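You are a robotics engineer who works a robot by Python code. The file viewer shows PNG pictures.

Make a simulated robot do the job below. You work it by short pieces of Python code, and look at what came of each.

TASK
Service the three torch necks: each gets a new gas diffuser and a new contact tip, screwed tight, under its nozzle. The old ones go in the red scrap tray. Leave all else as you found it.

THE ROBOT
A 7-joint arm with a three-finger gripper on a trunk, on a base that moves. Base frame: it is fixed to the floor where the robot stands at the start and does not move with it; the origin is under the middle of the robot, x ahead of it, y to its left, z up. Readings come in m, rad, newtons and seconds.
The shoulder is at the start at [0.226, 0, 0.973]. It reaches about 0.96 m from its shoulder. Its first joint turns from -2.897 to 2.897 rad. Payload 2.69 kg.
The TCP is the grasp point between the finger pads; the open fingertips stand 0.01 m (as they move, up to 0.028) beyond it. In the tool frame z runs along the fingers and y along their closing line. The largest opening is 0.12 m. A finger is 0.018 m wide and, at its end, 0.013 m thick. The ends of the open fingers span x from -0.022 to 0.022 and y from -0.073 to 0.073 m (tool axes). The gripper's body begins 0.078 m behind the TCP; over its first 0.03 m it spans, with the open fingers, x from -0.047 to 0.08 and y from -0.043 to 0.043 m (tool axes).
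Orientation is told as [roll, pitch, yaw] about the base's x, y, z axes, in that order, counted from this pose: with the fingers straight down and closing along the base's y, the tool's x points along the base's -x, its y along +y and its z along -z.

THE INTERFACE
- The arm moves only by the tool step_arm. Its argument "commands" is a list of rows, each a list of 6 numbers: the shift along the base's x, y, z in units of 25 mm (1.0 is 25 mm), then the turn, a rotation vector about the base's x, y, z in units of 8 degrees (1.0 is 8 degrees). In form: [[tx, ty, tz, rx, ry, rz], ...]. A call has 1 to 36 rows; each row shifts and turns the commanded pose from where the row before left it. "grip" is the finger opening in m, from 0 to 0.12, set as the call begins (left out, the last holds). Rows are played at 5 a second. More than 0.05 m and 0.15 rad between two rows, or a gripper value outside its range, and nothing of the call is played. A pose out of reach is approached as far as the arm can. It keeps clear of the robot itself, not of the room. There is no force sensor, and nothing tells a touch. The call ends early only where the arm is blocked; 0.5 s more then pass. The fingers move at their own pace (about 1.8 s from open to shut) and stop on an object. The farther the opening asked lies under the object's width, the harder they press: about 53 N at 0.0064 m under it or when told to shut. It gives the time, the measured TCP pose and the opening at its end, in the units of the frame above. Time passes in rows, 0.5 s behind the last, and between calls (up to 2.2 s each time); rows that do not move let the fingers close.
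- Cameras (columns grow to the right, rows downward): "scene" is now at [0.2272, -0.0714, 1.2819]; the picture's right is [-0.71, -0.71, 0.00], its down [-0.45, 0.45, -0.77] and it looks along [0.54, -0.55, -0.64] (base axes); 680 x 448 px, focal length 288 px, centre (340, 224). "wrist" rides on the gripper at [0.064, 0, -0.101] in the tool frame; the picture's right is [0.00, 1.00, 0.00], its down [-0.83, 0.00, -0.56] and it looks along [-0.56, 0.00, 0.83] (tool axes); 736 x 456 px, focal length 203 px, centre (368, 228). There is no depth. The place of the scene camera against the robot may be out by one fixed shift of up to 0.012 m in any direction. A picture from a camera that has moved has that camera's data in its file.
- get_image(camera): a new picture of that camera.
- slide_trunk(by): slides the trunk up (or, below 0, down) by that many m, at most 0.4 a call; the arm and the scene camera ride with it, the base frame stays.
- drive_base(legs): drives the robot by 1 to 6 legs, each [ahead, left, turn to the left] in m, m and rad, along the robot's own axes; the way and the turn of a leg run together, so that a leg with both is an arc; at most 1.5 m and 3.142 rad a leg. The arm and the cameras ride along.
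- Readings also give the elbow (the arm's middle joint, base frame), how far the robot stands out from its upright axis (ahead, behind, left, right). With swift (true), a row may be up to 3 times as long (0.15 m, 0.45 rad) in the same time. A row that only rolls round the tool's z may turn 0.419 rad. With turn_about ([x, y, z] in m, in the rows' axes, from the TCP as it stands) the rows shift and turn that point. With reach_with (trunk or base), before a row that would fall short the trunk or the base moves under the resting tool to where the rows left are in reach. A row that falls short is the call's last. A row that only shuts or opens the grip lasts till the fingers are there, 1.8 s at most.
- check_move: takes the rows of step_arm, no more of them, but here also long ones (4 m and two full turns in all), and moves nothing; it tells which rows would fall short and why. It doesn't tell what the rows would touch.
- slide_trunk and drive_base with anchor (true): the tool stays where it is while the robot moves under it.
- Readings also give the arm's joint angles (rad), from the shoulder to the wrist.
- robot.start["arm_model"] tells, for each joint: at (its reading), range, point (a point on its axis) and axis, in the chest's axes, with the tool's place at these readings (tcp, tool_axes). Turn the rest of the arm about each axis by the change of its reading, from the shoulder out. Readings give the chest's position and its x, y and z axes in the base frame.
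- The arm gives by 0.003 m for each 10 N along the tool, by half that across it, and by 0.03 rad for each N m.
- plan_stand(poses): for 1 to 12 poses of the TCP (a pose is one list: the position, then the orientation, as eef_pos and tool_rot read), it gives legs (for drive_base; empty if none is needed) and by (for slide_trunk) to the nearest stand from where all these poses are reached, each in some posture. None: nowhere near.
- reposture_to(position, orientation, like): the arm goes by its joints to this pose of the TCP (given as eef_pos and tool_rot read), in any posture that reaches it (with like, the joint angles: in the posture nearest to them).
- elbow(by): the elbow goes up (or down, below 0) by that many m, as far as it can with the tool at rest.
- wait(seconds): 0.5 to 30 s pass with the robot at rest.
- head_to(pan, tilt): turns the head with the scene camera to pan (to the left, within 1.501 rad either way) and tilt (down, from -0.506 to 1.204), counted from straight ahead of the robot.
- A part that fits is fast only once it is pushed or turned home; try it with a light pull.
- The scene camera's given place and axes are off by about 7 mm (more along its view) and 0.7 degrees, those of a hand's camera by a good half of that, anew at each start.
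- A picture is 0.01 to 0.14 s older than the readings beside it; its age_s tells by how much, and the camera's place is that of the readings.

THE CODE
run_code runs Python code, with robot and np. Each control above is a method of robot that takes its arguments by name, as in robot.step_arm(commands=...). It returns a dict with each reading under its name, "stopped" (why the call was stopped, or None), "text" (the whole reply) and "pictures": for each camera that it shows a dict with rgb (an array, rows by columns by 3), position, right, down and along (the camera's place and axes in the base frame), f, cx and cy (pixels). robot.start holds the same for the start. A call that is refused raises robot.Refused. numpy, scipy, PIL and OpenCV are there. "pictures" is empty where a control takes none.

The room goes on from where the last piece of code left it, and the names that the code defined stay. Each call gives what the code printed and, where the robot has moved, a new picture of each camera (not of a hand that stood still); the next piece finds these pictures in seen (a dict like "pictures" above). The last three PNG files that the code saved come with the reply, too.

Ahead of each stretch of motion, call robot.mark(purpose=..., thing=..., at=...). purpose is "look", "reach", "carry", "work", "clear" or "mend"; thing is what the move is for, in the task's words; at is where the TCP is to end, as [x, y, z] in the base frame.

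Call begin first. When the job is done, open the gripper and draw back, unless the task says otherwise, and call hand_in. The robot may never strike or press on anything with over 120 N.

Request:
begin()

```text
The code runs in /workdir/runs/start0.
t: 0.0
eef_pos: [0.3193, -0.3603, 0.9593]
tool_rot: [0.001, 0.001, -0.001]
grip_width: 0.1197
joint angles: [0.155, 1.986, 1.173, 2.056, 1.018, 1.696, 0.81]
elbow: [0.5391, -0.0802, 1.1316]
trunk travel left (down, up): [-0.55, 0.063]
robot x, y, heading: [0.0026, 0.001, 0.001]
stands out: [0.618, 0.306, 0.306, 0.442]
chest position: [0.1262, -0.0008, 0.973]
chest axes: [[1.0, 0.0, 0.0], [0.0, 1.0, 0.0], [0.0, 0.0, 1.0]]
head pan, tilt: [-0.787, 0.693]
at 0 s; pictures: scene, wrist
```

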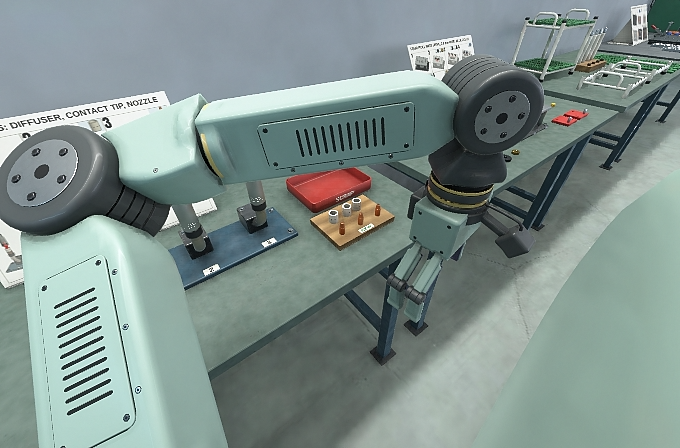

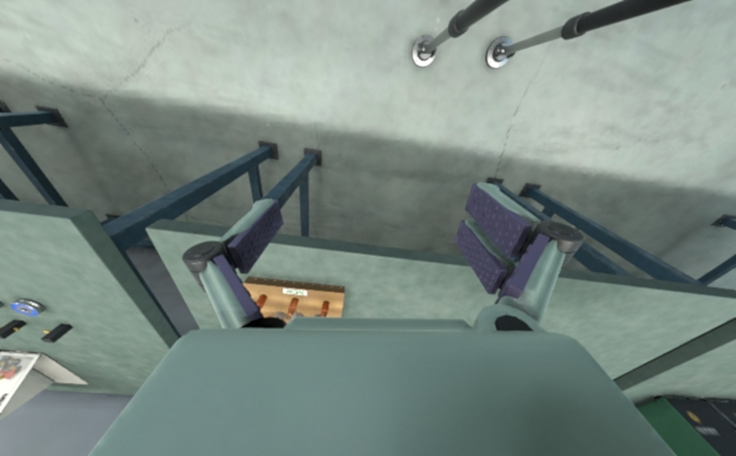

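```python
from PIL import Image
import cv2
s=robot.start
for k,v in s.items():
    if k!='pictures': print(k,':',v)
for k,p in s['pictures'].items():
    print(k,{a:b for a,b in p.items() if a!='rgb'})
def save(p,name,box=None,sc=1):
    im=Image.fromarray(np.asarray(p['rgb']).astype(np.uint8))
    if box: im=im.crop(box)
    im=im.resize((int(im.width*sc),int(im.height*sc)),Image.LANCZOS)
    im.save(name)
save(s['pictures']['scene'],'a.png',(0,60,440,320),3)
print([m for m in dir(robot) if not m.startswith('_')])
```

```text
stopped : None
text : t: 0.0
eef_pos: [0.3193, -0.3603, 0.9593]
tool_rot: [0.001, 0.001, -0.001]
grip_width: 0.1197
joint angles: [0.155, 1.986, 1.173, 2.056, 1.018, 1.696, 0.81]
elbow: [0.5391, -0.0802, 1.1316]
trunk travel left (down, up): [-0.55, 0.063]
robot x, y, heading: [0.0026, 0.001, 0.001]
stands out: [0.618, 0.306, 0.306, 0.442]
chest position: [0.1262, -0.0008, 0.973]
chest axes: [[1.0, 0.0, 0.0], [0.0, 1.0, 0.0], [0.0, 0.0, 1.0]]
head pan, tilt: [-0.787, 0.693]
t : 0.0
eef_pos : [0.3193, -0.3603, 0.9593]
tool_rot : [0.001, 0.001, -0.001]
grip_width : 0.1197
joint angles : [0.155, 1.986, 1.173, 2.056, 1.018, 1.696, 0.81]
elbow : [0.5391, -0.0802, 1.1316]
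trunk travel left (down, up) : [-0.55, 0.063]
robot x, y, heading : [0.0026, 0.001, 0.001]
stands out : [0.618, 0.306, 0.306, 0.442]
chest position : [0.1262, -0.0008, 0.973]
chest axes : [[1.0, 0.0, 0.0], [0.0, 1.0, 0.0], [0.0, 0.0, 1.0]]
head pan, tilt : [-0.787, 0.693]
arm_model : {'at': [0.15516, 1.98566, 1.17304, 2.05513, 1.017, 1.69698, 0.81018], 'range': [[-2.86234, 2.86234], [-1.15192, 2.16421], [-2.56563, 2.56563], [0.03491, 2.56563], [-2.86234, 2.86234], [-2.00713, 2.00713], [-3.00197, 3.00197]], 'point': [[0.1, 0.0, 0.1], [0.1, 0.0, 0.0], [0.1976, -0.0153, 0.0435], [0.415, -0.0822, 0.1576], [0.3596, -0.184, 0.1906], [0.1922, -0.36, 0.2214], [0.1922, -0.36, 0.1514]], 'axis': [[0.0, 0.0, -1.0], [-0.1546, -0.988, 0.0], [0.9041, -0.1415, 0.4031], [0.3073, -0.4402, -0.8437], [-0.6837, -0.7188, 0.126], [0.7246, -0.6892, 0.0001], [0.0, -0.0002, -1.0]], 'slides': [False, False, False, False, False, False, False], 'tcp': [0.1922, -0.36, -0.014], 'tool_axes': [[-1.0, -0.0002, 0.0], [-0.0002, 1.0, -0.0002], [0.0, -0.0002, -1.0]]}
scene {'position': array([ 0.2272, -0.0714,  1.2819]), 'right': array([-0.708 , -0.7062,  0.    ]), 'down': array([-0.4508,  0.452 , -0.7697]), 'along': array([ 0.5436, -0.545 , -0.6384]), 'f': 287.7, 'cx': 340.0, 'cy': 224.0, 'age_s': 0.047}
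wrist {'position': array([ 0.2537, -0.3608,  1.0607]), 'right': array([-0.005 ,  1.    ,  0.0014]), 'down': array([0.8315, 0.0033, 0.5555]), 'along': array([ 0.5554,  0.004 , -0.8316]), 'f': 203.0, 'cx': 368.0, 'cy': 228.0, 'age_s': 0.024}
['Refused', 'start']
at 0 s; pictures: a.png
```

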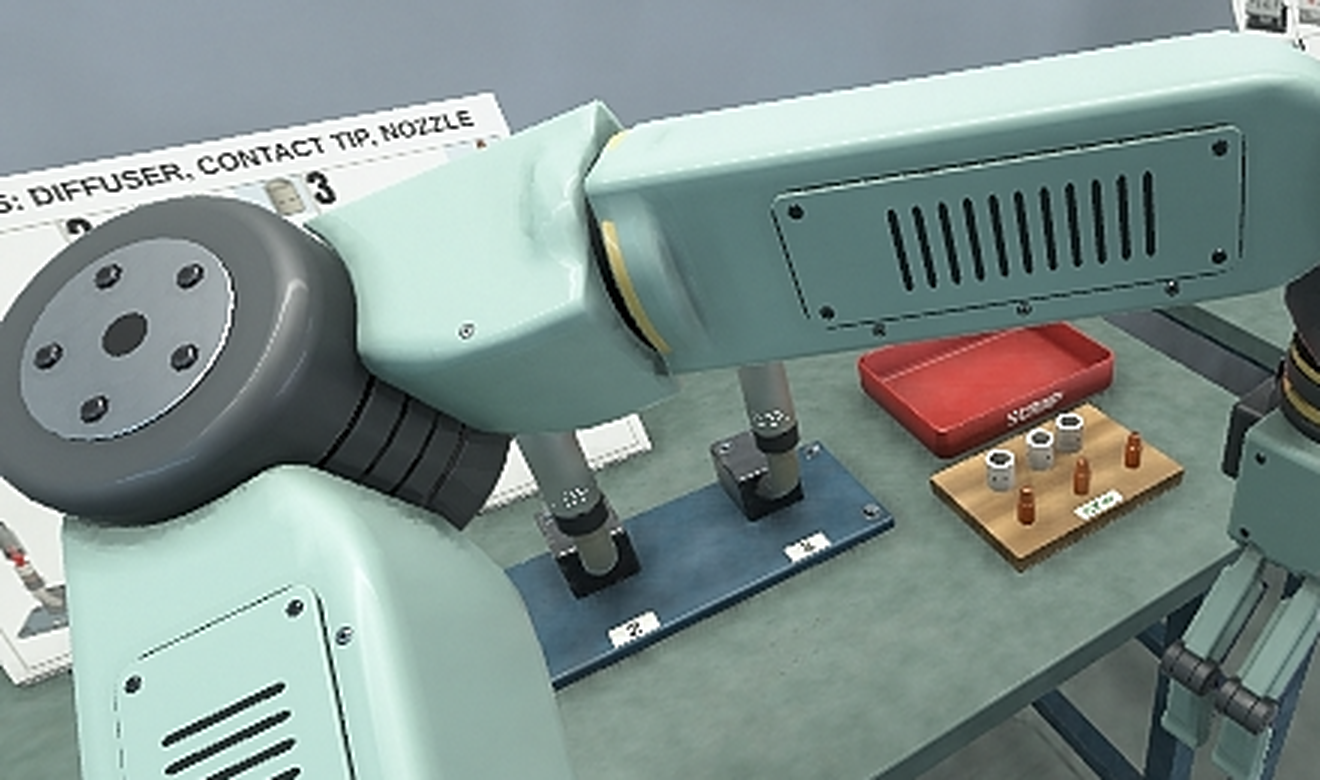

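```python
def ray(p,u,v):
    d=np.array(p['along'])+np.array(p['right'])*(u-p['cx'])/p['f']+np.array(p['down'])*(v-p['cy'])/p['f']
    return np.array(p['position'],float),d/np.linalg.norm(d)
def tri(rays):
    A=np.zeros((3,3));b=np.zeros(3)
    for o,d in rays:
        M=np.eye(3)-np.outer(d,d);A+=M;b+=M@o
    x=np.linalg.solve(A,b)
    return x,[float(np.linalg.norm((np.eye(3)-np.outer(d,d))@(x-o))) for o,d in rays]
def onz(p,u,v,z):
    o,d=ray(p,u,v);return o+d*(z-o[2])/d[2]
def proj(p,X):
    d=np.array(X)-np.array(p['position']);z=d@np.array(p['along'])
    return np.array([p['cx']+p['f']*(d@np.array(p['right']))/z,p['cy']+p['f']*(d@np.array(p['down']))/z])
np.set_printoptions(precision=4,suppress=True)
S0=s['pictures']['scene'];W0=s['pictures']['wrist']
save(W0,'b.png',(200,230,400,350),6)
print(tri([ray(S0,339.5,246),ray(W0,344,292)]))
print(tri([ray(S0,366,228),ray(W0,295,292)]))
```

```text
(array([ 0.5616, -0.4052,  0.8187]), [0.004504968540873856, 0.004504968540873939])
(array([ 0.56  , -0.4949,  0.8199]), [0.0044134440528926745, 0.004413444052892778])
at 0 s; pictures: b.png
```

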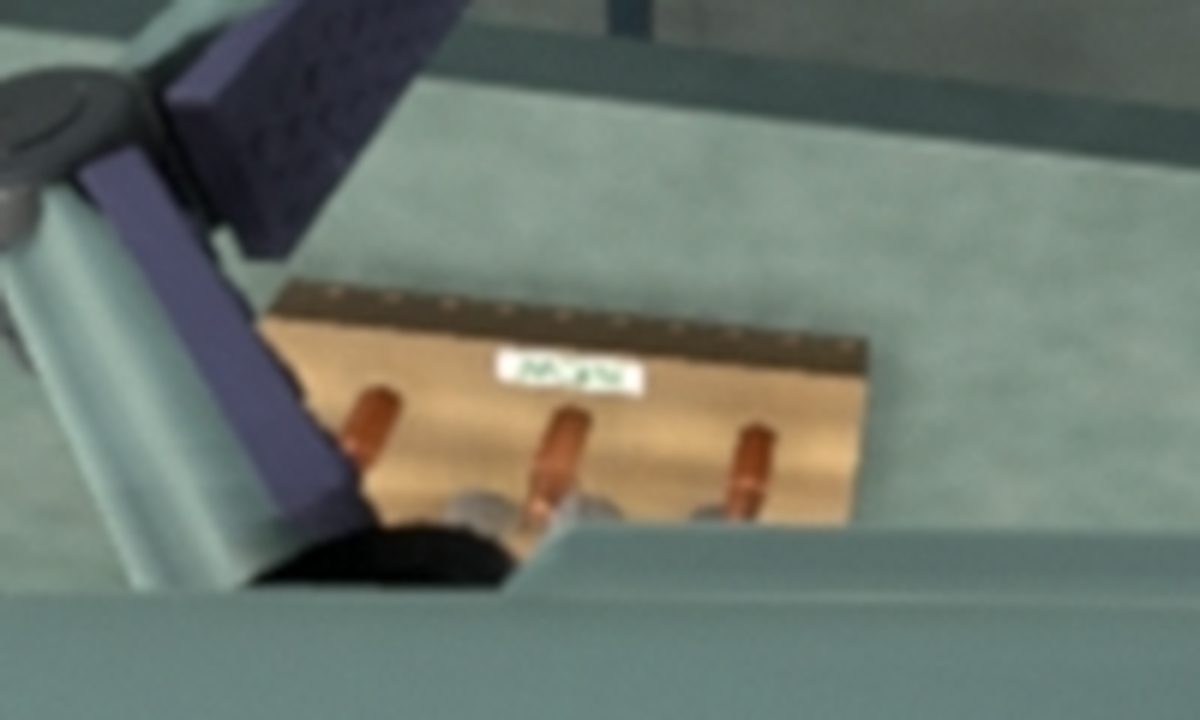

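```python
for nm,uv in dict(edge1=(210,370),edge2=(410,250),n3=(258,222),n2=(198,248),tray=(330,185)).items(): print(nm,onz(S0,*uv,0.805))
robot.mark(purpose="look",thing="torch necks and instruction card",at=[0.319,-0.360,0.959])
r=robot.elbow(by=-0.15);print(r['text'])
r=robot.head_to(pan=-0.3,tilt=0.62);print(r['text'])
```

```text
edge1 [ 0.5214 -0.0698  0.805 ]
edge2 [ 0.4499 -0.5268  0.805 ]
n3 [ 0.7911 -0.3327  0.805 ]
n2 [ 0.8078 -0.1791  0.805 ]
tray [ 0.7892 -0.5909  0.805 ]
t: 1.1
eef_pos: [0.3196, -0.3605, 0.9593]
tool_rot: [0.0, 0.003, 0.0]
grip_width: 0.1197
joint angles: [0.312, 1.686, 1.012, 2.058, 1.18, 1.991, 0.653]
elbow: [0.5542, -0.1397, 1.0337]
out of reach, approached as far as the arm can: row 1
trunk travel left (down, up): [-0.55, 0.063]
robot x, y, heading: [0.0026, 0.001, 0.001]
stands out: [0.625, 0.306, 0.306, 0.442]
chest position: [0.1257, -0.0016, 0.9745]
chest axes: [[1.0, 0.0, 0.0], [0.0, 1.0, 0.0002], [0.0, -0.0002, 1.0]]
head pan, tilt: [-0.787, 0.693]
t: 2.4
eef_pos: [0.3193, -0.3603, 0.9593]
tool_rot: [0.001, 0.001, -0.001]
grip_width: 0.1197
joint angles: [0.312, 1.689, 1.016, 2.058, 1.178, 1.991, 0.654]
elbow: [0.5542, -0.1348, 1.0378]
trunk travel left (down, up): [-0.55, 0.063]
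robot x, y, heading: [0.0026, 0.001, 0.001]
stands out: [0.624, 0.306, 0.306, 0.442]
chest position: [0.1257, -0.0015, 0.9743]
chest axes: [[1.0, 0.0, 0.0], [0.0, 1.0, 0.0], [0.0, 0.0, 1.0]]
head pan, tilt: [-0.3, 0.62]
at 2 s; pictures: scene, wrist
```

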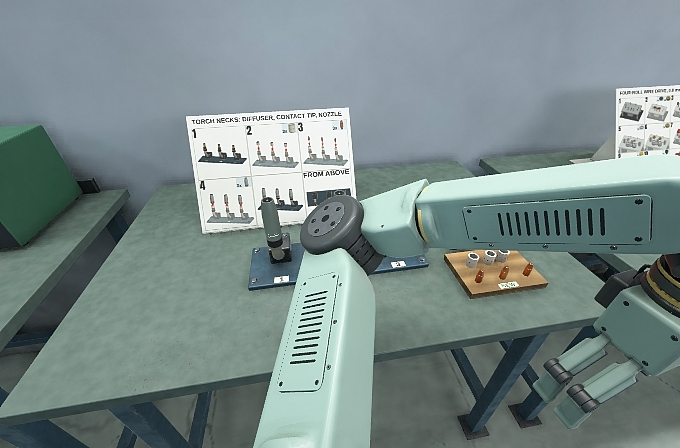

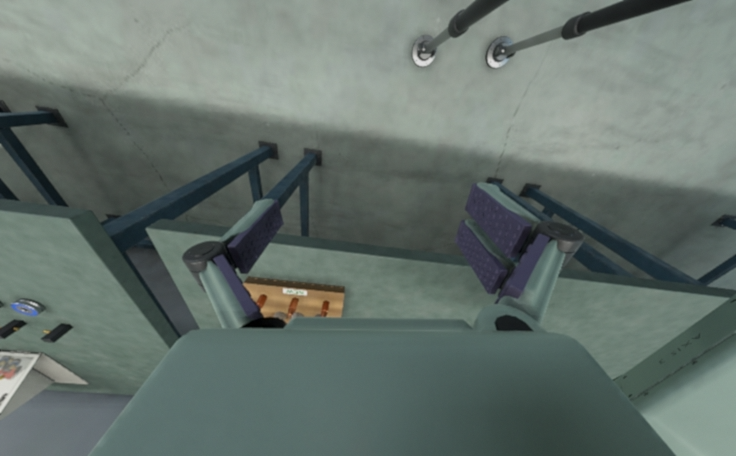

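```python
S1=seen['scene']
print({a:b for a,b in S1.items() if a!='rgb'})
def stack(cam,n=6):
    ps=[robot.get_image(camera=cam)['pictures'][cam] for i in range(n)]
    p=dict(ps[-1]);p['rgb']=np.mean([np.asarray(q['rgb'],float) for q in ps],0)
    return p
S1=stack('scene')
save(S1,'a.png',(180,100,370,240),7)
save(S1,'b.png',(230,180,330,300),8)
save(S1,'c.png',(430,230,560,310),8)
```

```text
{'position': array([ 0.2556, -0.0308,  1.2907]), 'right': array([-0.2952, -0.9554,  0.    ]), 'down': array([-0.5544,  0.1713, -0.8144]), 'along': array([ 0.7781, -0.2404, -0.5803]), 'f': 287.7, 'cx': 340.0, 'cy': 224.0, 'age_s': 0.049}
at 2 s; pictures: a.png, b.png, c.png
```

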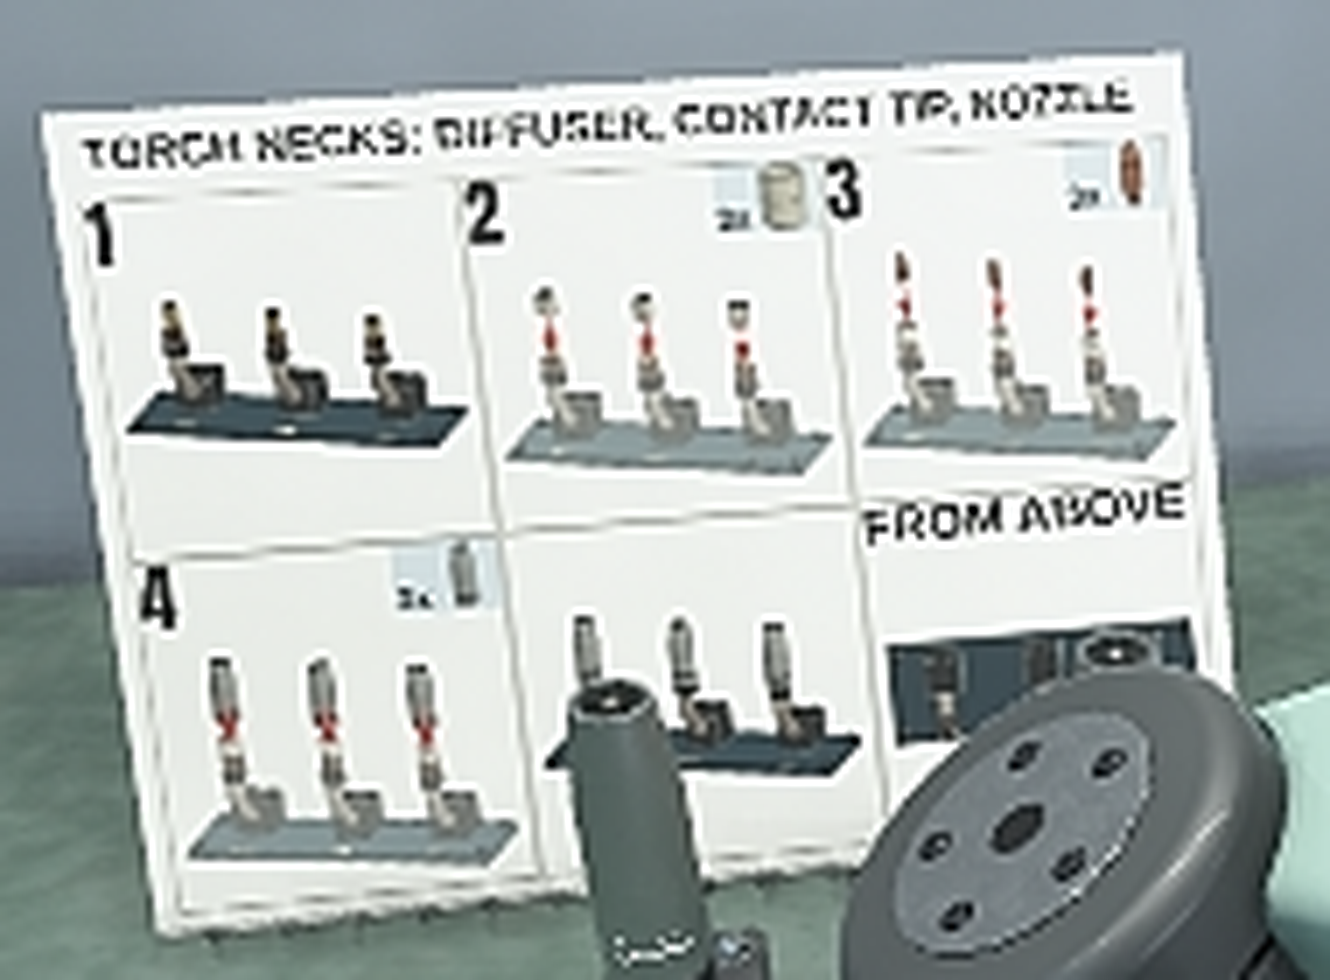

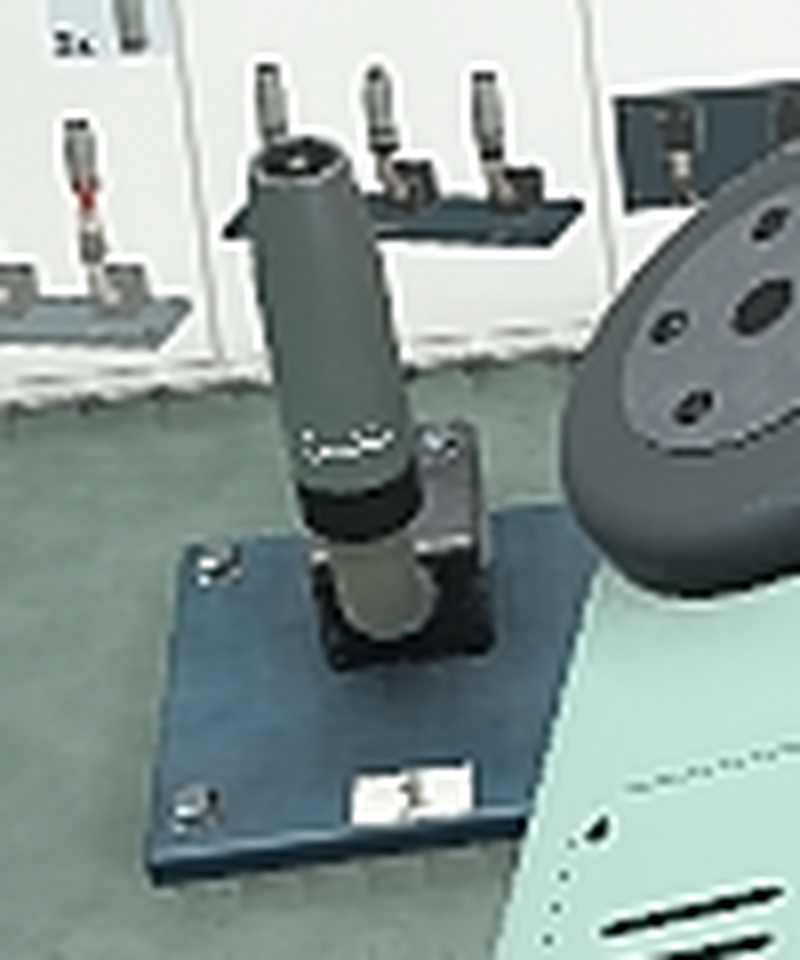

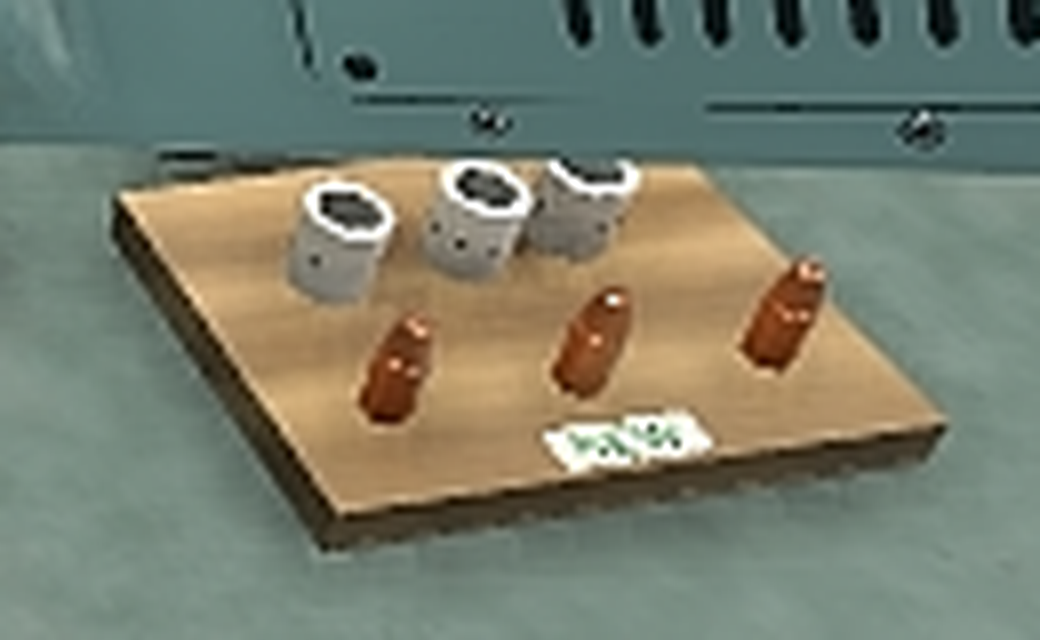

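```python
robot.mark(purpose="reach",thing="torch necks",at=[0.36,-0.63,1.01])
r=robot.slide_trunk(by=0.05)
r=robot.drive_base(legs=[[0.04,-0.27,0]]);print(r['text'])
S2=stack('scene');W2=stack('wrist')
save(S2,'a.png',(80,100,440,330),3.5)
```

```text
t: 6.4
eef_pos: [0.3578, -0.6308, 1.009]
tool_rot: [0.001, 0.001, -0.003]
grip_width: 0.1197
joint angles: [0.318, 1.679, 1.011, 2.058, 1.185, 2.0, 0.649]
elbow: [0.5938, -0.4139, 1.0853]
trunk travel left (down, up): [-0.602, 0.011]
robot x, y, heading: [0.0424, -0.2691, -0.0]
stands out: [0.625, 0.306, 0.306, 0.441]
chest position: [0.1668, -0.2705, 1.0253]
chest axes: [[1.0, -0.0053, 0.0], [0.0053, 1.0, -0.0004], [0.0, 0.0004, 1.0]]
head pan, tilt: [-0.3, 0.62]
at 6 s; pictures: scene, wrist, a.png
```

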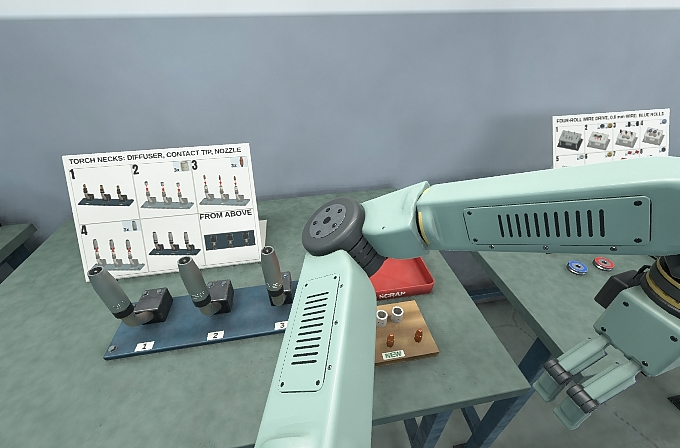

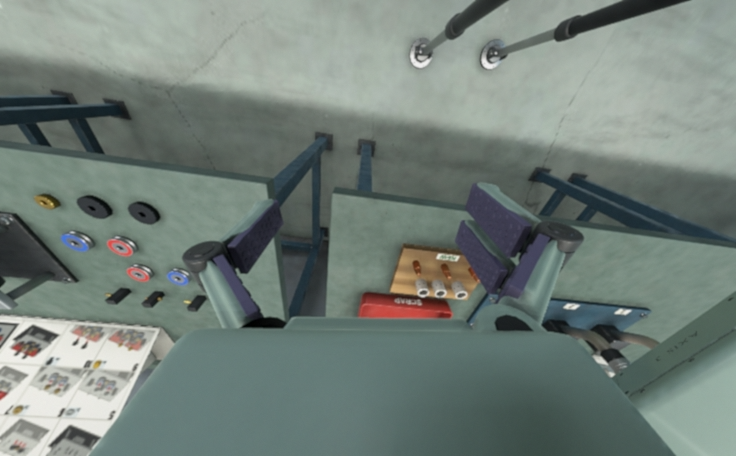

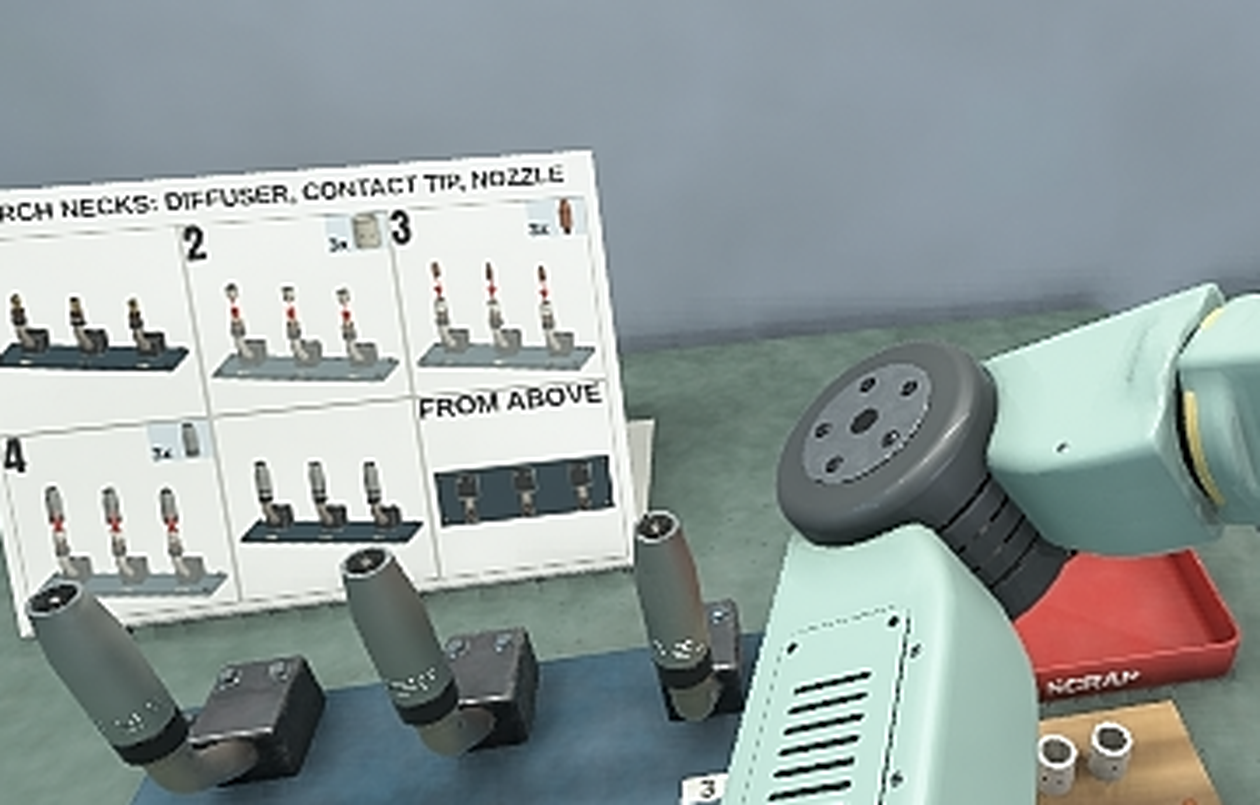

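```python
from PIL import ImageDraw
def zoom(p,name,box,sc,pts=None,grid=10,gain=1.0,gamma=1.0,lines=None):
    a=np.clip(np.asarray(p['rgb'],float)*gain,0,255)
    a=255*(a/255)**gamma
    im=Image.fromarray(a.astype(np.uint8)).crop(box)
    im=im.resize((int(im.width*sc),int(im.height*sc)),Image.BICUBIC)
    d=ImageDraw.Draw(im)
    if grid:
        for u in range((box[0]//grid+1)*grid,box[2],grid):
            x=(u-box[0])*sc;d.line([(x,0),(x,8)],fill=(255,255,0));d.text((x+2,8),str(u),fill=(255,255,0))
        for v in range((box[1]//grid+1)*grid,box[3],grid):
            y=(v-box[1])*sc;d.line([(0,y),(8,y)],fill=(255,255,0));d.text((10,y-5),str(v),fill=(255,255,0))
    if pts is not None:
        for u,v in pts:
            x=(u-box[0])*sc;y=(v-box[1])*sc
            d.ellipse([x-1.5,y-1.5,x+1.5,y+1.5],fill=(255,0,255))
    if lines is not None:
        for L in lines:
            d.line([((u-box[0])*sc,(v-box[1])*sc) for u,v in L],fill=(255,0,255),width=1)
    if name: im.save(name)
    return im
zoom(S2,'a.png',(80,240,300,365),6)
zoom(S1,'b.png',(235,185,315,300),8)
zoom(W2,'c.png',(340,170,680,400),4,grid=20)
print({a:b for a,b in S2.items() if a!='rgb'})
```

```text
{'position': array([ 0.2959, -0.3019,  1.3416]), 'right': array([-0.3001, -0.9539,  0.0004]), 'down': array([-0.5535,  0.1738, -0.8145]), 'along': array([ 0.7769, -0.2447, -0.5802]), 'f': 287.7, 'cx': 340.0, 'cy': 224.0, 'age_s': 0.039}
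at 6 s; pictures: a.png, b.png, c.png
```

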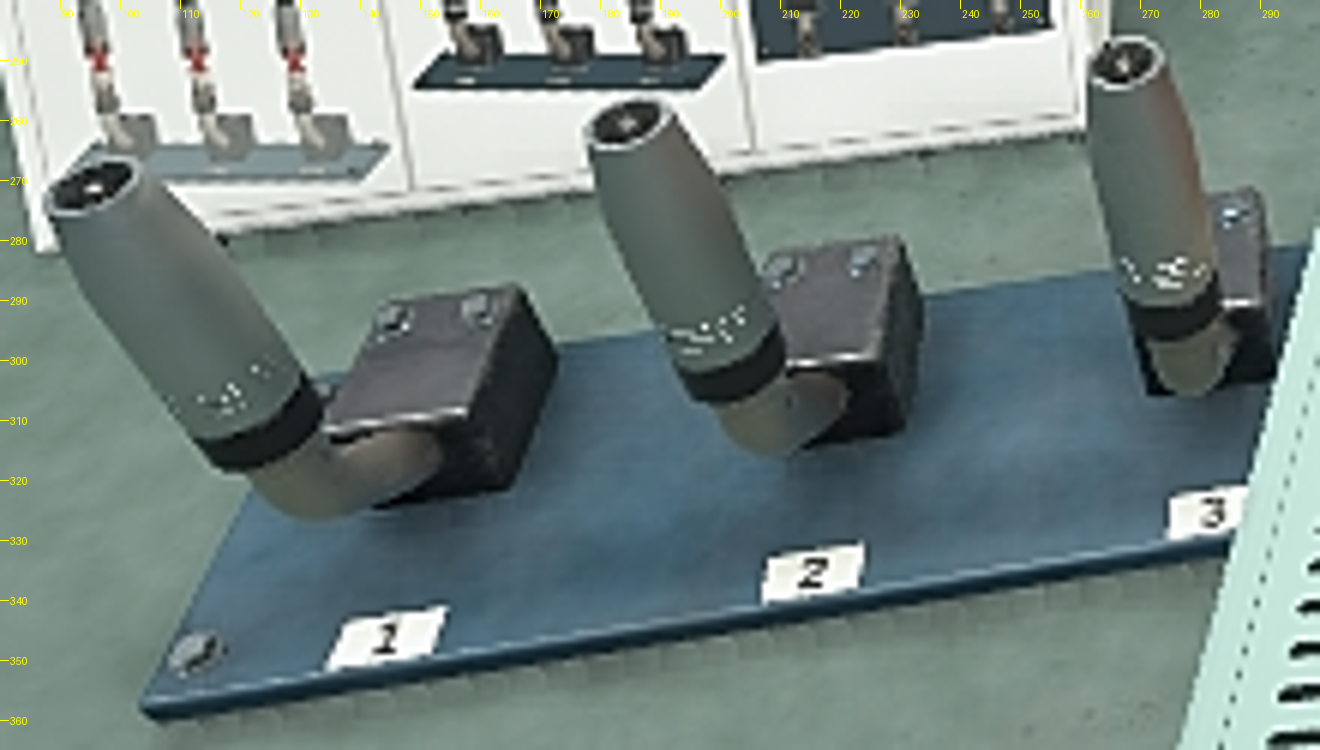

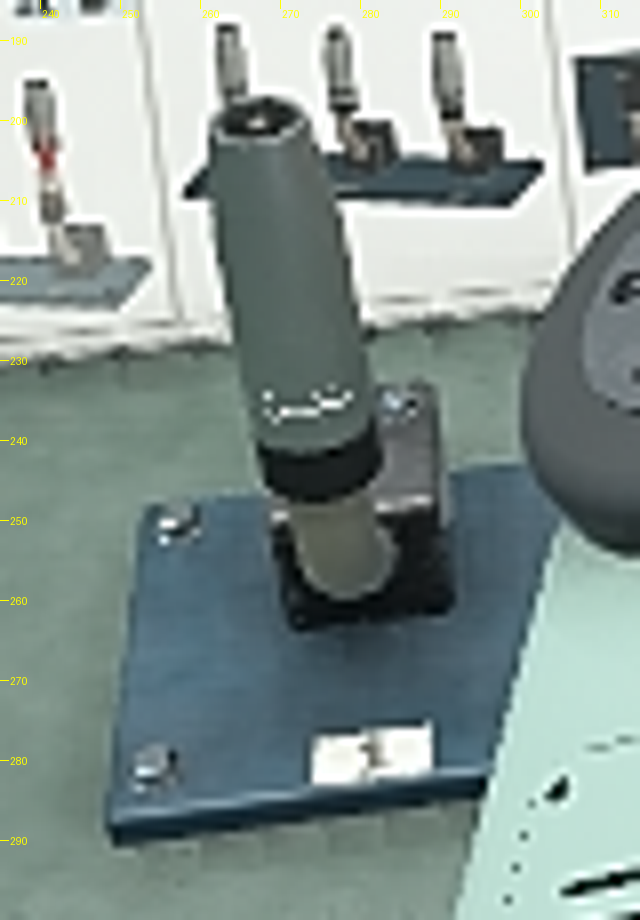

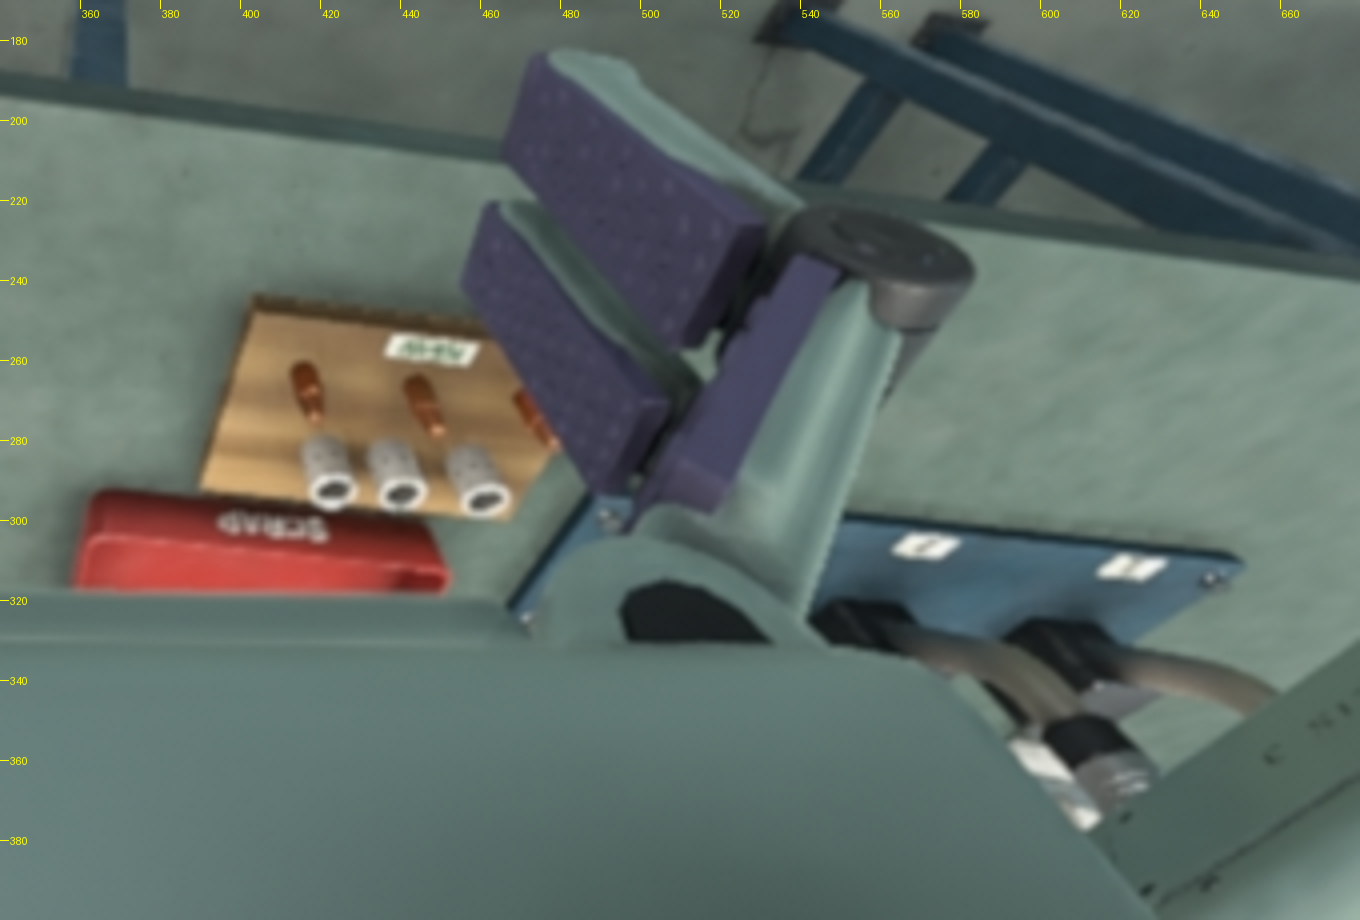

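```python
print('top1',tri([ray(S1,267.3,200.0),ray(S2,95.3,271.3)]))
print('bot1',tri([ray(S1,275.0,243.5),ray(S2,123.5,310.5)]))
print('lab1',tri([ray(S1,281.5,279.3),ray(S2,144.2,346.6)]),tri([ray(S1,281.5,279.3),ray(S2,144.2,346.6),ray(W2,623,312)]))
print('lab2',tri([ray(S0,211.3,270),ray(S2,215.3,335.3)]),tri([ray(S0,211.3,270),ray(S2,215.3,335.3),ray(W2,571.5,306.5)]))
print('screw',tri([ray(S1,254.4,280.8),ray(S2,112.8,349)]))
print('NEW',tri([ray(S0,366,228),ray(S1,508.5,285),ray(S2,392.5,354.5)]),tri([ray(W0,295,292),ray(W2,448,257.5)]))
T1=tri([ray(S1,267.3,200.0),ray(S2,95.3,271.3)])[0];B1=tri([ray(S1,275.0,243.5),ray(S2,123.5,310.5)])[0]
a=(T1-B1);print(a,a/np.linalg.norm(a),np.degrees(np.arccos(a[2]/np.linalg.norm(a))))
for uv in [(95.3,271.3),(184.7,260.7),(267.7,250.3)]: print(onz(S2,*uv,T1[2]))
for uv in [(123.5,310.5),(202.0,300.5),(275.3,291.5)]: print(onz(S2,*uv,B1[2]))
for uv in [(251,197),(192,227)]: print(onz(S0,*uv,B1[2]))
```

```text
top1 (array([ 0.7132, -0.0381,  1.0274]), [0.0021843690368581518, 0.002184369036858137])
bot1 (array([ 0.7156, -0.0383,  0.928 ]), [0.0004542506248564769, 0.0004542506248564892])
lab1 (array([ 0.7053, -0.0394,  0.8351]), [0.0019500253709558843, 0.0019500253709560146]) (array([ 0.7138, -0.0383,  0.8277]), [0.0013373932527778777, 0.004668229582885321, 0.0034201282999983657])
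lab2 (array([ 0.6958, -0.1655,  0.8272]), [0.0016014505638770886, 0.0016014505638771083]) (array([ 0.6989, -0.1657,  0.8248]), [0.0010276366386770223, 0.002554140313345548, 0.001693791469509239])
screw (array([0.7179, 0.0163, 0.8349]), [0.002114260012095673, 0.002114260012095628])
NEW (array([ 0.5429, -0.4782,  0.8469]), [0.003216110966309468, 0.001963001404023341, 0.0017138223574301543]) (array([ 0.5445, -0.4857,  0.8299]), [0.0018983872484415144, 0.0018983872484415502])
[-0.0024  0.0002  0.0995] [-0.0242  0.0018  0.9997] 1.391551364823147
[ 0.7097 -0.0402  1.0274]
[ 0.6945 -0.1677  1.0274]
[ 0.6806 -0.2967  1.0274]
[ 0.715  -0.0386  0.928 ]
[ 0.6974 -0.1674  0.928 ]
[ 0.679  -0.2962  0.928 ]
[ 0.7304 -0.302   0.928 ]
[ 0.7217 -0.1683  0.928 ]
at 6 s; pictures: none, as the robot has not moved
```

```python
from scipy.spatial.transform import Rotation as Ro
from scipy.optimize import least_squares
AM=robot.start['arm_model']
R0=np.diag([-1.,1,-1])
def Rof(rpy): return Ro.from_euler('xyz',rpy).as_matrix()@R0
def fk(q,chest):
    R=np.eye(3);t=np.zeros(3);pts=[]
    for i in range(7):
        ax=np.array(AM['axis'][i]);ax=ax/np.linalg.norm(ax);p=np.array(AM['point'][i])
        pts.append(R@p+t+chest)
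        Ri=Ro.from_rotvec(ax*(q[i]-AM['at'][i])).as_matrix()
        t=R@(p-Ri@p)+t;R=R@Ri
    return R@np.array(AM['tcp'])+t+chest,R@np.array(AM['tool_axes']).T,pts
RNG=np.array(AM['range'])
def ik(pos,yaw,q0,chest,w=0.02,free7=True):
    Rt=Rof([0,0,yaw]);q0=np.array(q0,float)
    def f(q):
        p,R,_=fk(q,chest)
        return np.r_[(p-pos)*10,Ro.from_matrix(R@Rt.T).as_rotvec(),w*(q-q0)[:6]]
    lo=RNG[:,0]+.05;hi=RNG[:,1]-.05
    if free7: lo[6]=-9;hi[6]=9
    sol=least_squares(f,np.clip(q0,lo+1e-3,hi-1e-3),bounds=(lo,hi))
    p,R,pts=fk(sol.x,chest)
    return sol.x,np.linalg.norm(p-pos),pts[3]
chest=np.array(r['chest position']);q=np.array(r['joint angles'])
print(fk(q,chest)[0])
for nm,p in dict(way=(0.56,-0.42,1.06),n3=(0.68,-0.296,0.98),n3u=(0.68,-0.296,1.10),n2=(0.696,-0.167,0.98),n1=(0.713,-0.038,0.98),n1u=(0.713,-0.038,1.10),tray=(0.74,-0.55,0.9),tip=(0.56,-0.48,0.86),park=(0.58,-0.2,0.87)).items():
    q,e,el=ik(np.array(p),0,q,chest);print(nm,q.round(2),round(e,4),el.round(3))
print(robot.check_move(commands=[[(0.56-0.358)/.025,(-0.42+0.631)/.025,0.05/.025,0,0,0],[0.12/.025,0.124/.025,0.02/.025,0,0,0],[0,0,-0.1/.025,0,0,0],[0,0,0.13/.025,0,0,0]])['text'])
```

```text
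[ 0.3589 -0.6308  1.0092]
way [-0.63  1.84  0.93  2.08  0.98  1.96  1.48] 0.0 [ 0.559 -0.093  1.142]
n3 [-0.92  1.69  1.14  1.97  1.27  1.91  2.01] 0.0 [ 0.507 -0.007  1.084]
n3u [-0.92  1.98  1.06  1.74  1.04  1.96  2.11] 0.0 [ 0.487 -0.031  1.183]
n2 [-1.21  1.78  1.22  1.88  1.25  1.83  2.39] 0.0 [0.422 0.045 1.111]
n1 [-1.33  1.78  1.27  1.66  1.33  1.85  2.75] 0.0 [0.382 0.062 1.109]
n1u [-1.28  2.    1.21  1.43  1.16  1.96  2.84] 0.0 [0.39  0.029 1.187]
tray [-0.26  1.76  1.48  1.56  1.38  1.66  1.82] 0.0 [ 0.617 -0.212  1.096]
tip [-0.53  1.69  1.41  2.27  1.38  1.61  1.39] 0.0 [ 0.592 -0.12   1.074]
park [-1.41  1.6   1.32  2.39  1.36  1.72  2.15] 0.0 [0.358 0.079 1.046]
every row is in reach
at 6 s; pictures: scene, wrist
```

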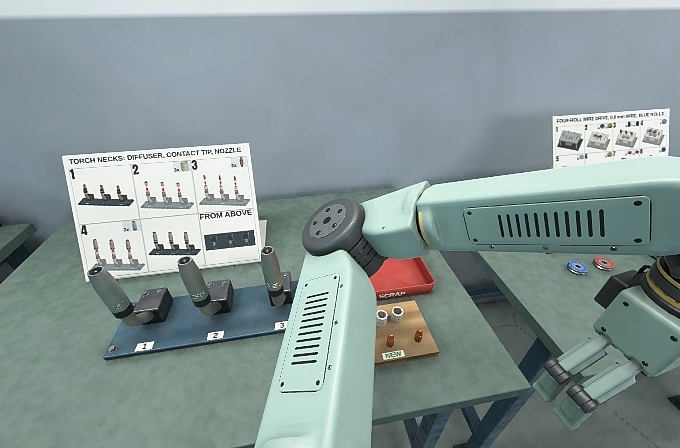

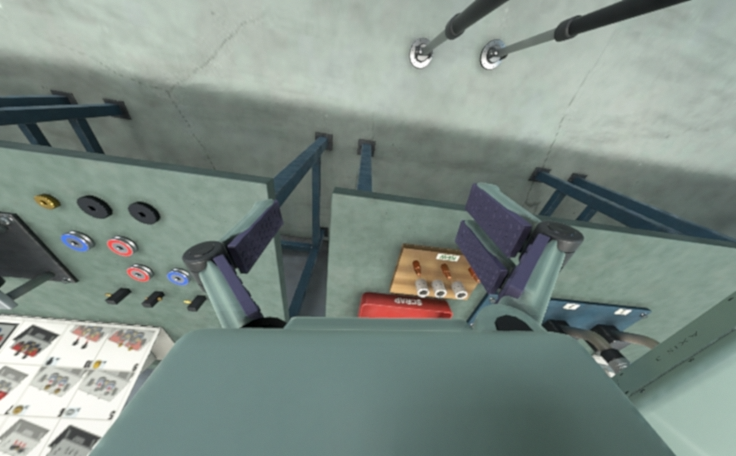

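```python
class C: pass
cmd=C();cmd.p=np.array(r['eef_pos'],float);cmd.R=Rof(r['tool_rot']);cmd.yaw=r['tool_rot'][2];cmd.tilt=np.array(r['tool_rot'][:2],float)
last=r
def Rcmd(yaw,tilt): # tilt: small rotation about base x,y after the yaw
    return Ro.from_rotvec([tilt[0],tilt[1],0]).as_matrix()@Rof([0,0,yaw])
def plan(wps,v=0.04,w=0.14,blend=0.03,tilt=None,ease=True):
    """wps: list of (x,y,z,yaw[,speed]); returns list of (pos,yaw,tilt) per row"""
    P=[np.r_[cmd.p,cmd.yaw]];V=[]
    for q in wps:
        P.append(np.array(q[:4],float));V.append(q[4] if len(q)>4 else v)
    P=np.array(P)
    # dense path with rounded corners
    D=[P[0]];DV=[V[0]]
    def seg(a,b,vv):
        for s in np.linspace(0,1,60)[1:]: D.append(a+(b-a)*s);DV.append(vv)
    cur=P[0]
    for i in range(1,len(P)):
        if i<len(P)-1:
            l1=np.linalg.norm((P[i]-P[i-1])[:3]);l2=np.linalg.norm((P[i+1]-P[i])[:3])
            b=min(blend,0.45*l1,0.45*l2)
            if b>1e-4:
                A=P[i]+(P[i-1]-P[i])*b/l1;B=P[i]+(P[i+1]-P[i])*b/l2
                seg(cur,A,V[i-1])
                for s in np.linspace(0,1,30)[1:]:
                    D.append((1-s)**2*A+2*s*(1-s)*P[i]+s*s*B);DV.append(V[i-1]*(1-s)+V[i]*s)
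                cur=B;continue
        seg(cur,P[i],V[i-1]);cur=P[i]
    D=np.array(D);DV=np.array(DV)
    d=np.diff(D,axis=0)
    dt=np.maximum(np.linalg.norm(d[:,:3],axis=1)/DV[1:],np.abs(d[:,3])/w)+1e-9
    T=np.r_[0,np.cumsum(dt)];tot=T[-1]
    e=min(1.5,tot/2) if ease else 0   # ramp length in rows
    n=max(1,int(np.ceil(tot+e-1e-6)));out=[]
    t1=np.array(cmd.tilt if tilt is None else tilt,float)
    for k in range(1,n+1):
        t=k/n*(tot+e)
        if e==0: s=t
        elif t<e: s=t*t/(2*e)
        elif t>tot: s=tot-(tot+e-t)**2/(2*e)
        else: s=t-e/2
        x=np.array([np.interp(s,T,D[:,j]) for j in range(4)])
        out.append((x[:3],x[3],cmd.tilt+(t1-cmd.tilt)*min(1,s/tot)))
    return out
def rows_of(pl):
    p,R=cmd.p,cmd.R;rows=[]
    for pp,y,tl in pl:
        Rn=Rcmd(y,tl)
        rows.append(list(np.r_[(pp-p)/0.025,Ro.from_matrix(Rn@R.T).as_rotvec()/np.radians(8)]))
        p,R=pp,Rn
    return [[float(x) for x in q] for q in rows]
def status(r):
    p=np.array(r['eef_pos']);dR=Ro.from_matrix(Rof(r['tool_rot'])@cmd.R.T).as_rotvec()
    print('t',r['t'],'pos',p,'err mm',((p-cmd.p)*1000).round(1),'yaw %.3f'%cmd.yaw,'roterr',dR.round(3),'grip',r['grip_width'],'\n   q',r['joint angles'],'elb',r['elbow'],'chz',r['chest position'][2],'STOP '+str(r['stopped']) if r['stopped'] else '')
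    for l in r['text'].split('\n'):
        if any(k in l for k in('reach','block','short','back')): print('   !!',l)
def play(pl,grip=None,quiet=False,**kw):
    global last
    for i in range(0,len(pl),36):
        part=pl[i:i+36];a=dict(commands=rows_of(part),**kw)
        if grip is not None and i==0: a['grip']=grip
        last=robot.step_arm(**a)
        cmd.p,cmd.yaw,cmd.tilt=np.array(part[-1][0]),part[-1][1],np.array(part[-1][2]);cmd.R=Rcmd(cmd.yaw,cmd.tilt)
        bad=last['stopped'] or 'out of reach' in last['text']
        if not quiet or bad: status(last)
        if bad: raise RuntimeError('stopped: '+last['text'])
    return last
def go(wps,grip=None,quiet=False,**kw): return play(plan(wps,**kw),grip,quiet)
def gripto(g,quiet=False): return play([(cmd.p,cmd.yaw,cmd.tilt)],g,quiet)
def chk(wps,**kw): print(robot.check_move(commands=rows_of(plan(wps,**kw))[:36])['text'])
SH={}
def shot(name,n=4,cam='wrist'):
    p=stack(cam,n);p['tcp']=np.array(last['eef_pos']);p['R']=Rof(last['tool_rot']);p['grip']=last['grip_width'];p['cmd']=(cmd.p.copy(),cmd.yaw);p['q']=last['joint angles'];SH[name]=p;return p
wp=[(0.385,-0.615,1.085,0),(0.57,-0.42,1.085,0)]
chk(wp,tilt=(0,0))
robot.mark(purpose="reach",thing="nozzle of neck 3",at=[0.68,-0.296,0.98])
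go(wp,grip=0.07,tilt=(0,0))
W3=shot('W3');S3=shot('S3',cam='scene')
zoom(W3,'a.png',(200,100,736,340),2.5,grid=20)
zoom(S3,'b.png',(240,220,480,380),5.5)
```

```text
every row is in reach
t 9.0 pos [ 0.5691 -0.4211  1.0847] err mm [-0.9 -1.1 -0.3] yaw 0.000 roterr [ 0.002  0.001 -0.006] grip 0.0701 
   q [-0.677, 1.944, 0.939, 2.004, 0.929, 1.923, 1.576] elb [0.5418, -0.0869, 1.1762] chz 1.0262
at 9 s; pictures: scene, wrist, a.png, b.png
```

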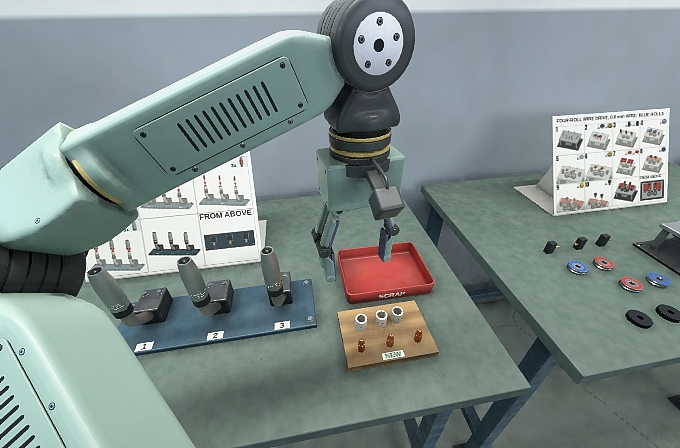

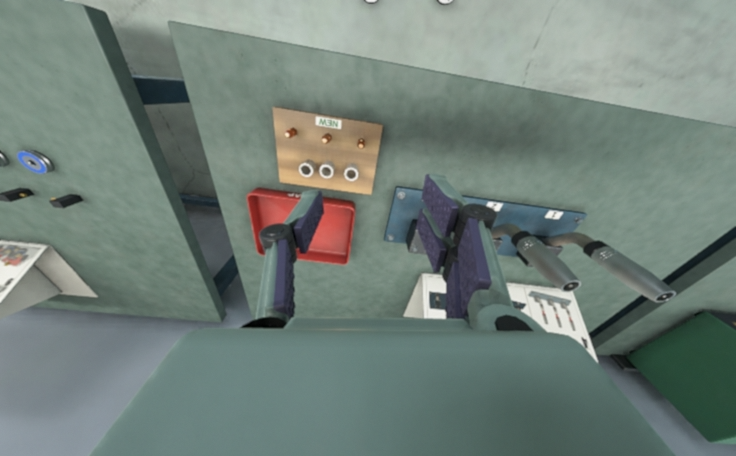

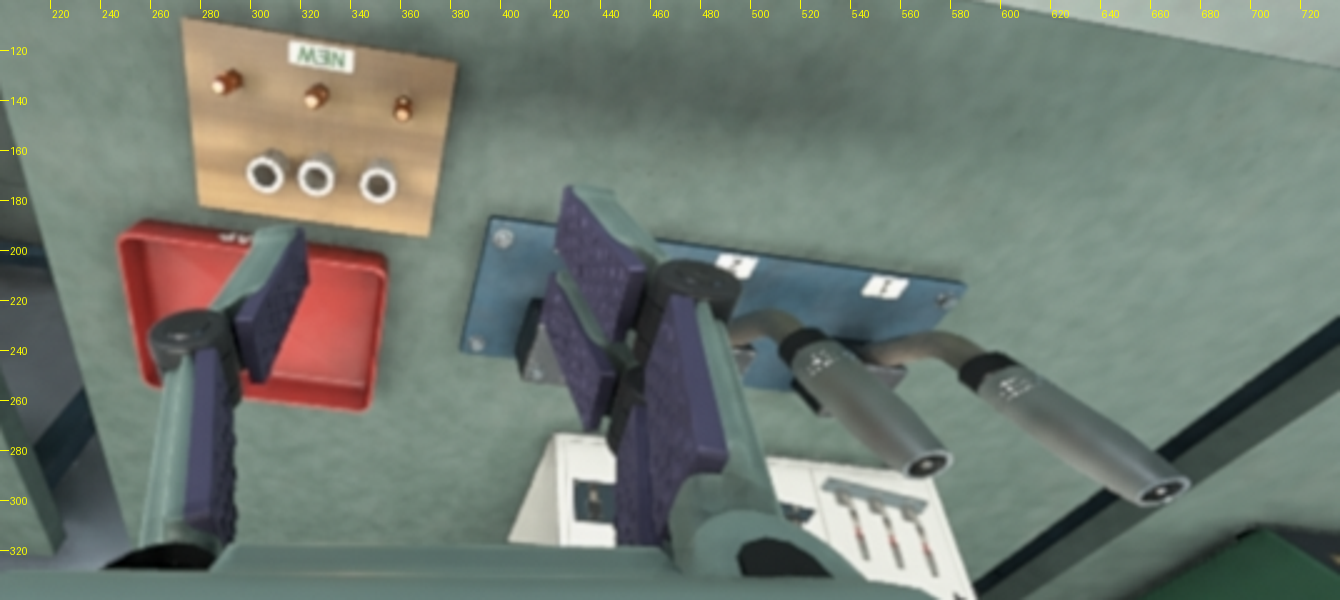

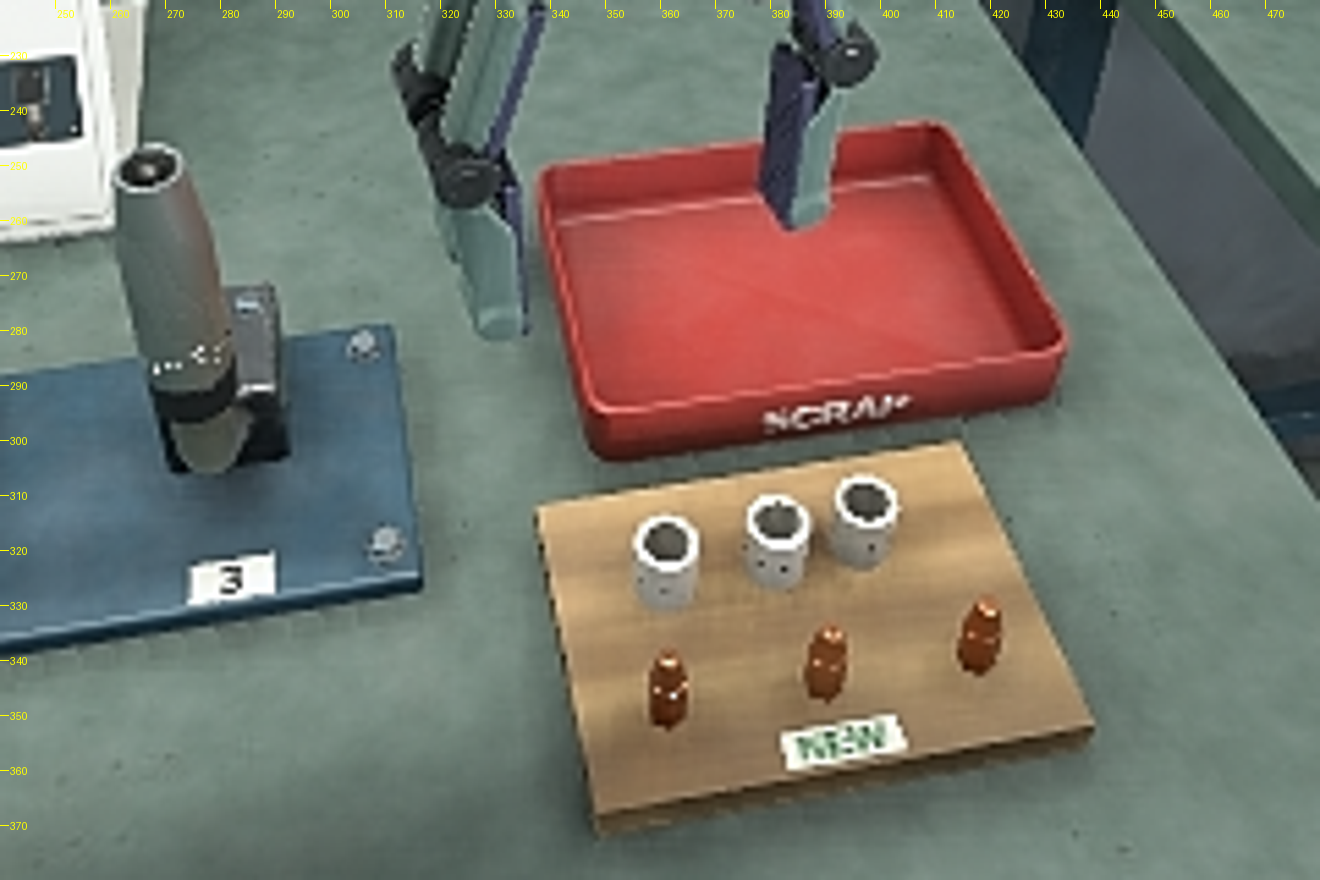

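```python
zoom(W3,'a.png',(240,100,410,270),7)
zoom(W3,'b.png',(480,190,690,310),6.5)
print({a:b for a,b in W3.items() if a!='rgb'})
print(W3['R'].T@(W3['position']-W3['tcp']),W3['R'].T@W3['right'],W3['R'].T@W3['down'],W3['R'].T@W3['along'])
print(tri([ray(S3,95.3,271.3),ray(W3,664.3,296)]),tri([ray(S3,184.7,260.7),ray(W3,570.5,285.3)]))
```

```text
{'position': array([ 0.504 , -0.4205,  1.1884]), 'right': array([ 0.0027,  1.    , -0.0012]), 'down': array([ 0.8315, -0.0016,  0.5556]), 'along': array([ 0.5556, -0.0025, -0.8315]), 'f': 203.0, 'cx': 368.0, 'cy': 228.0, 'age_s': 0.028, 'tcp': array([ 0.5691, -0.4211,  1.0847]), 'R': array([[-1.   ,  0.006, -0.001],
       [ 0.006,  1.   ,  0.002],
       [ 0.001,  0.002, -1.   ]]), 'grip': 0.0701, 'cmd': (array([ 0.57 , -0.42 ,  1.085]), np.float64(0.0)), 'q': [-0.677, 1.944, 0.939, 2.004, 0.929, 1.923, 1.576]}
[ 0.0652  0.0004 -0.1036] [0.0033 1.     0.0032] [-0.8309  0.0045 -0.5564] [-0.5564 -0.0008  0.8309]
(array([ 0.729 , -0.0288,  1.0139]), [0.0005917551789443283, 0.0005917551789445823]) (array([ 0.71  , -0.1629,  1.0142]), [0.0010429792790881763, 0.0010429792790881318])
at 9 s; pictures: a.png, b.png
```

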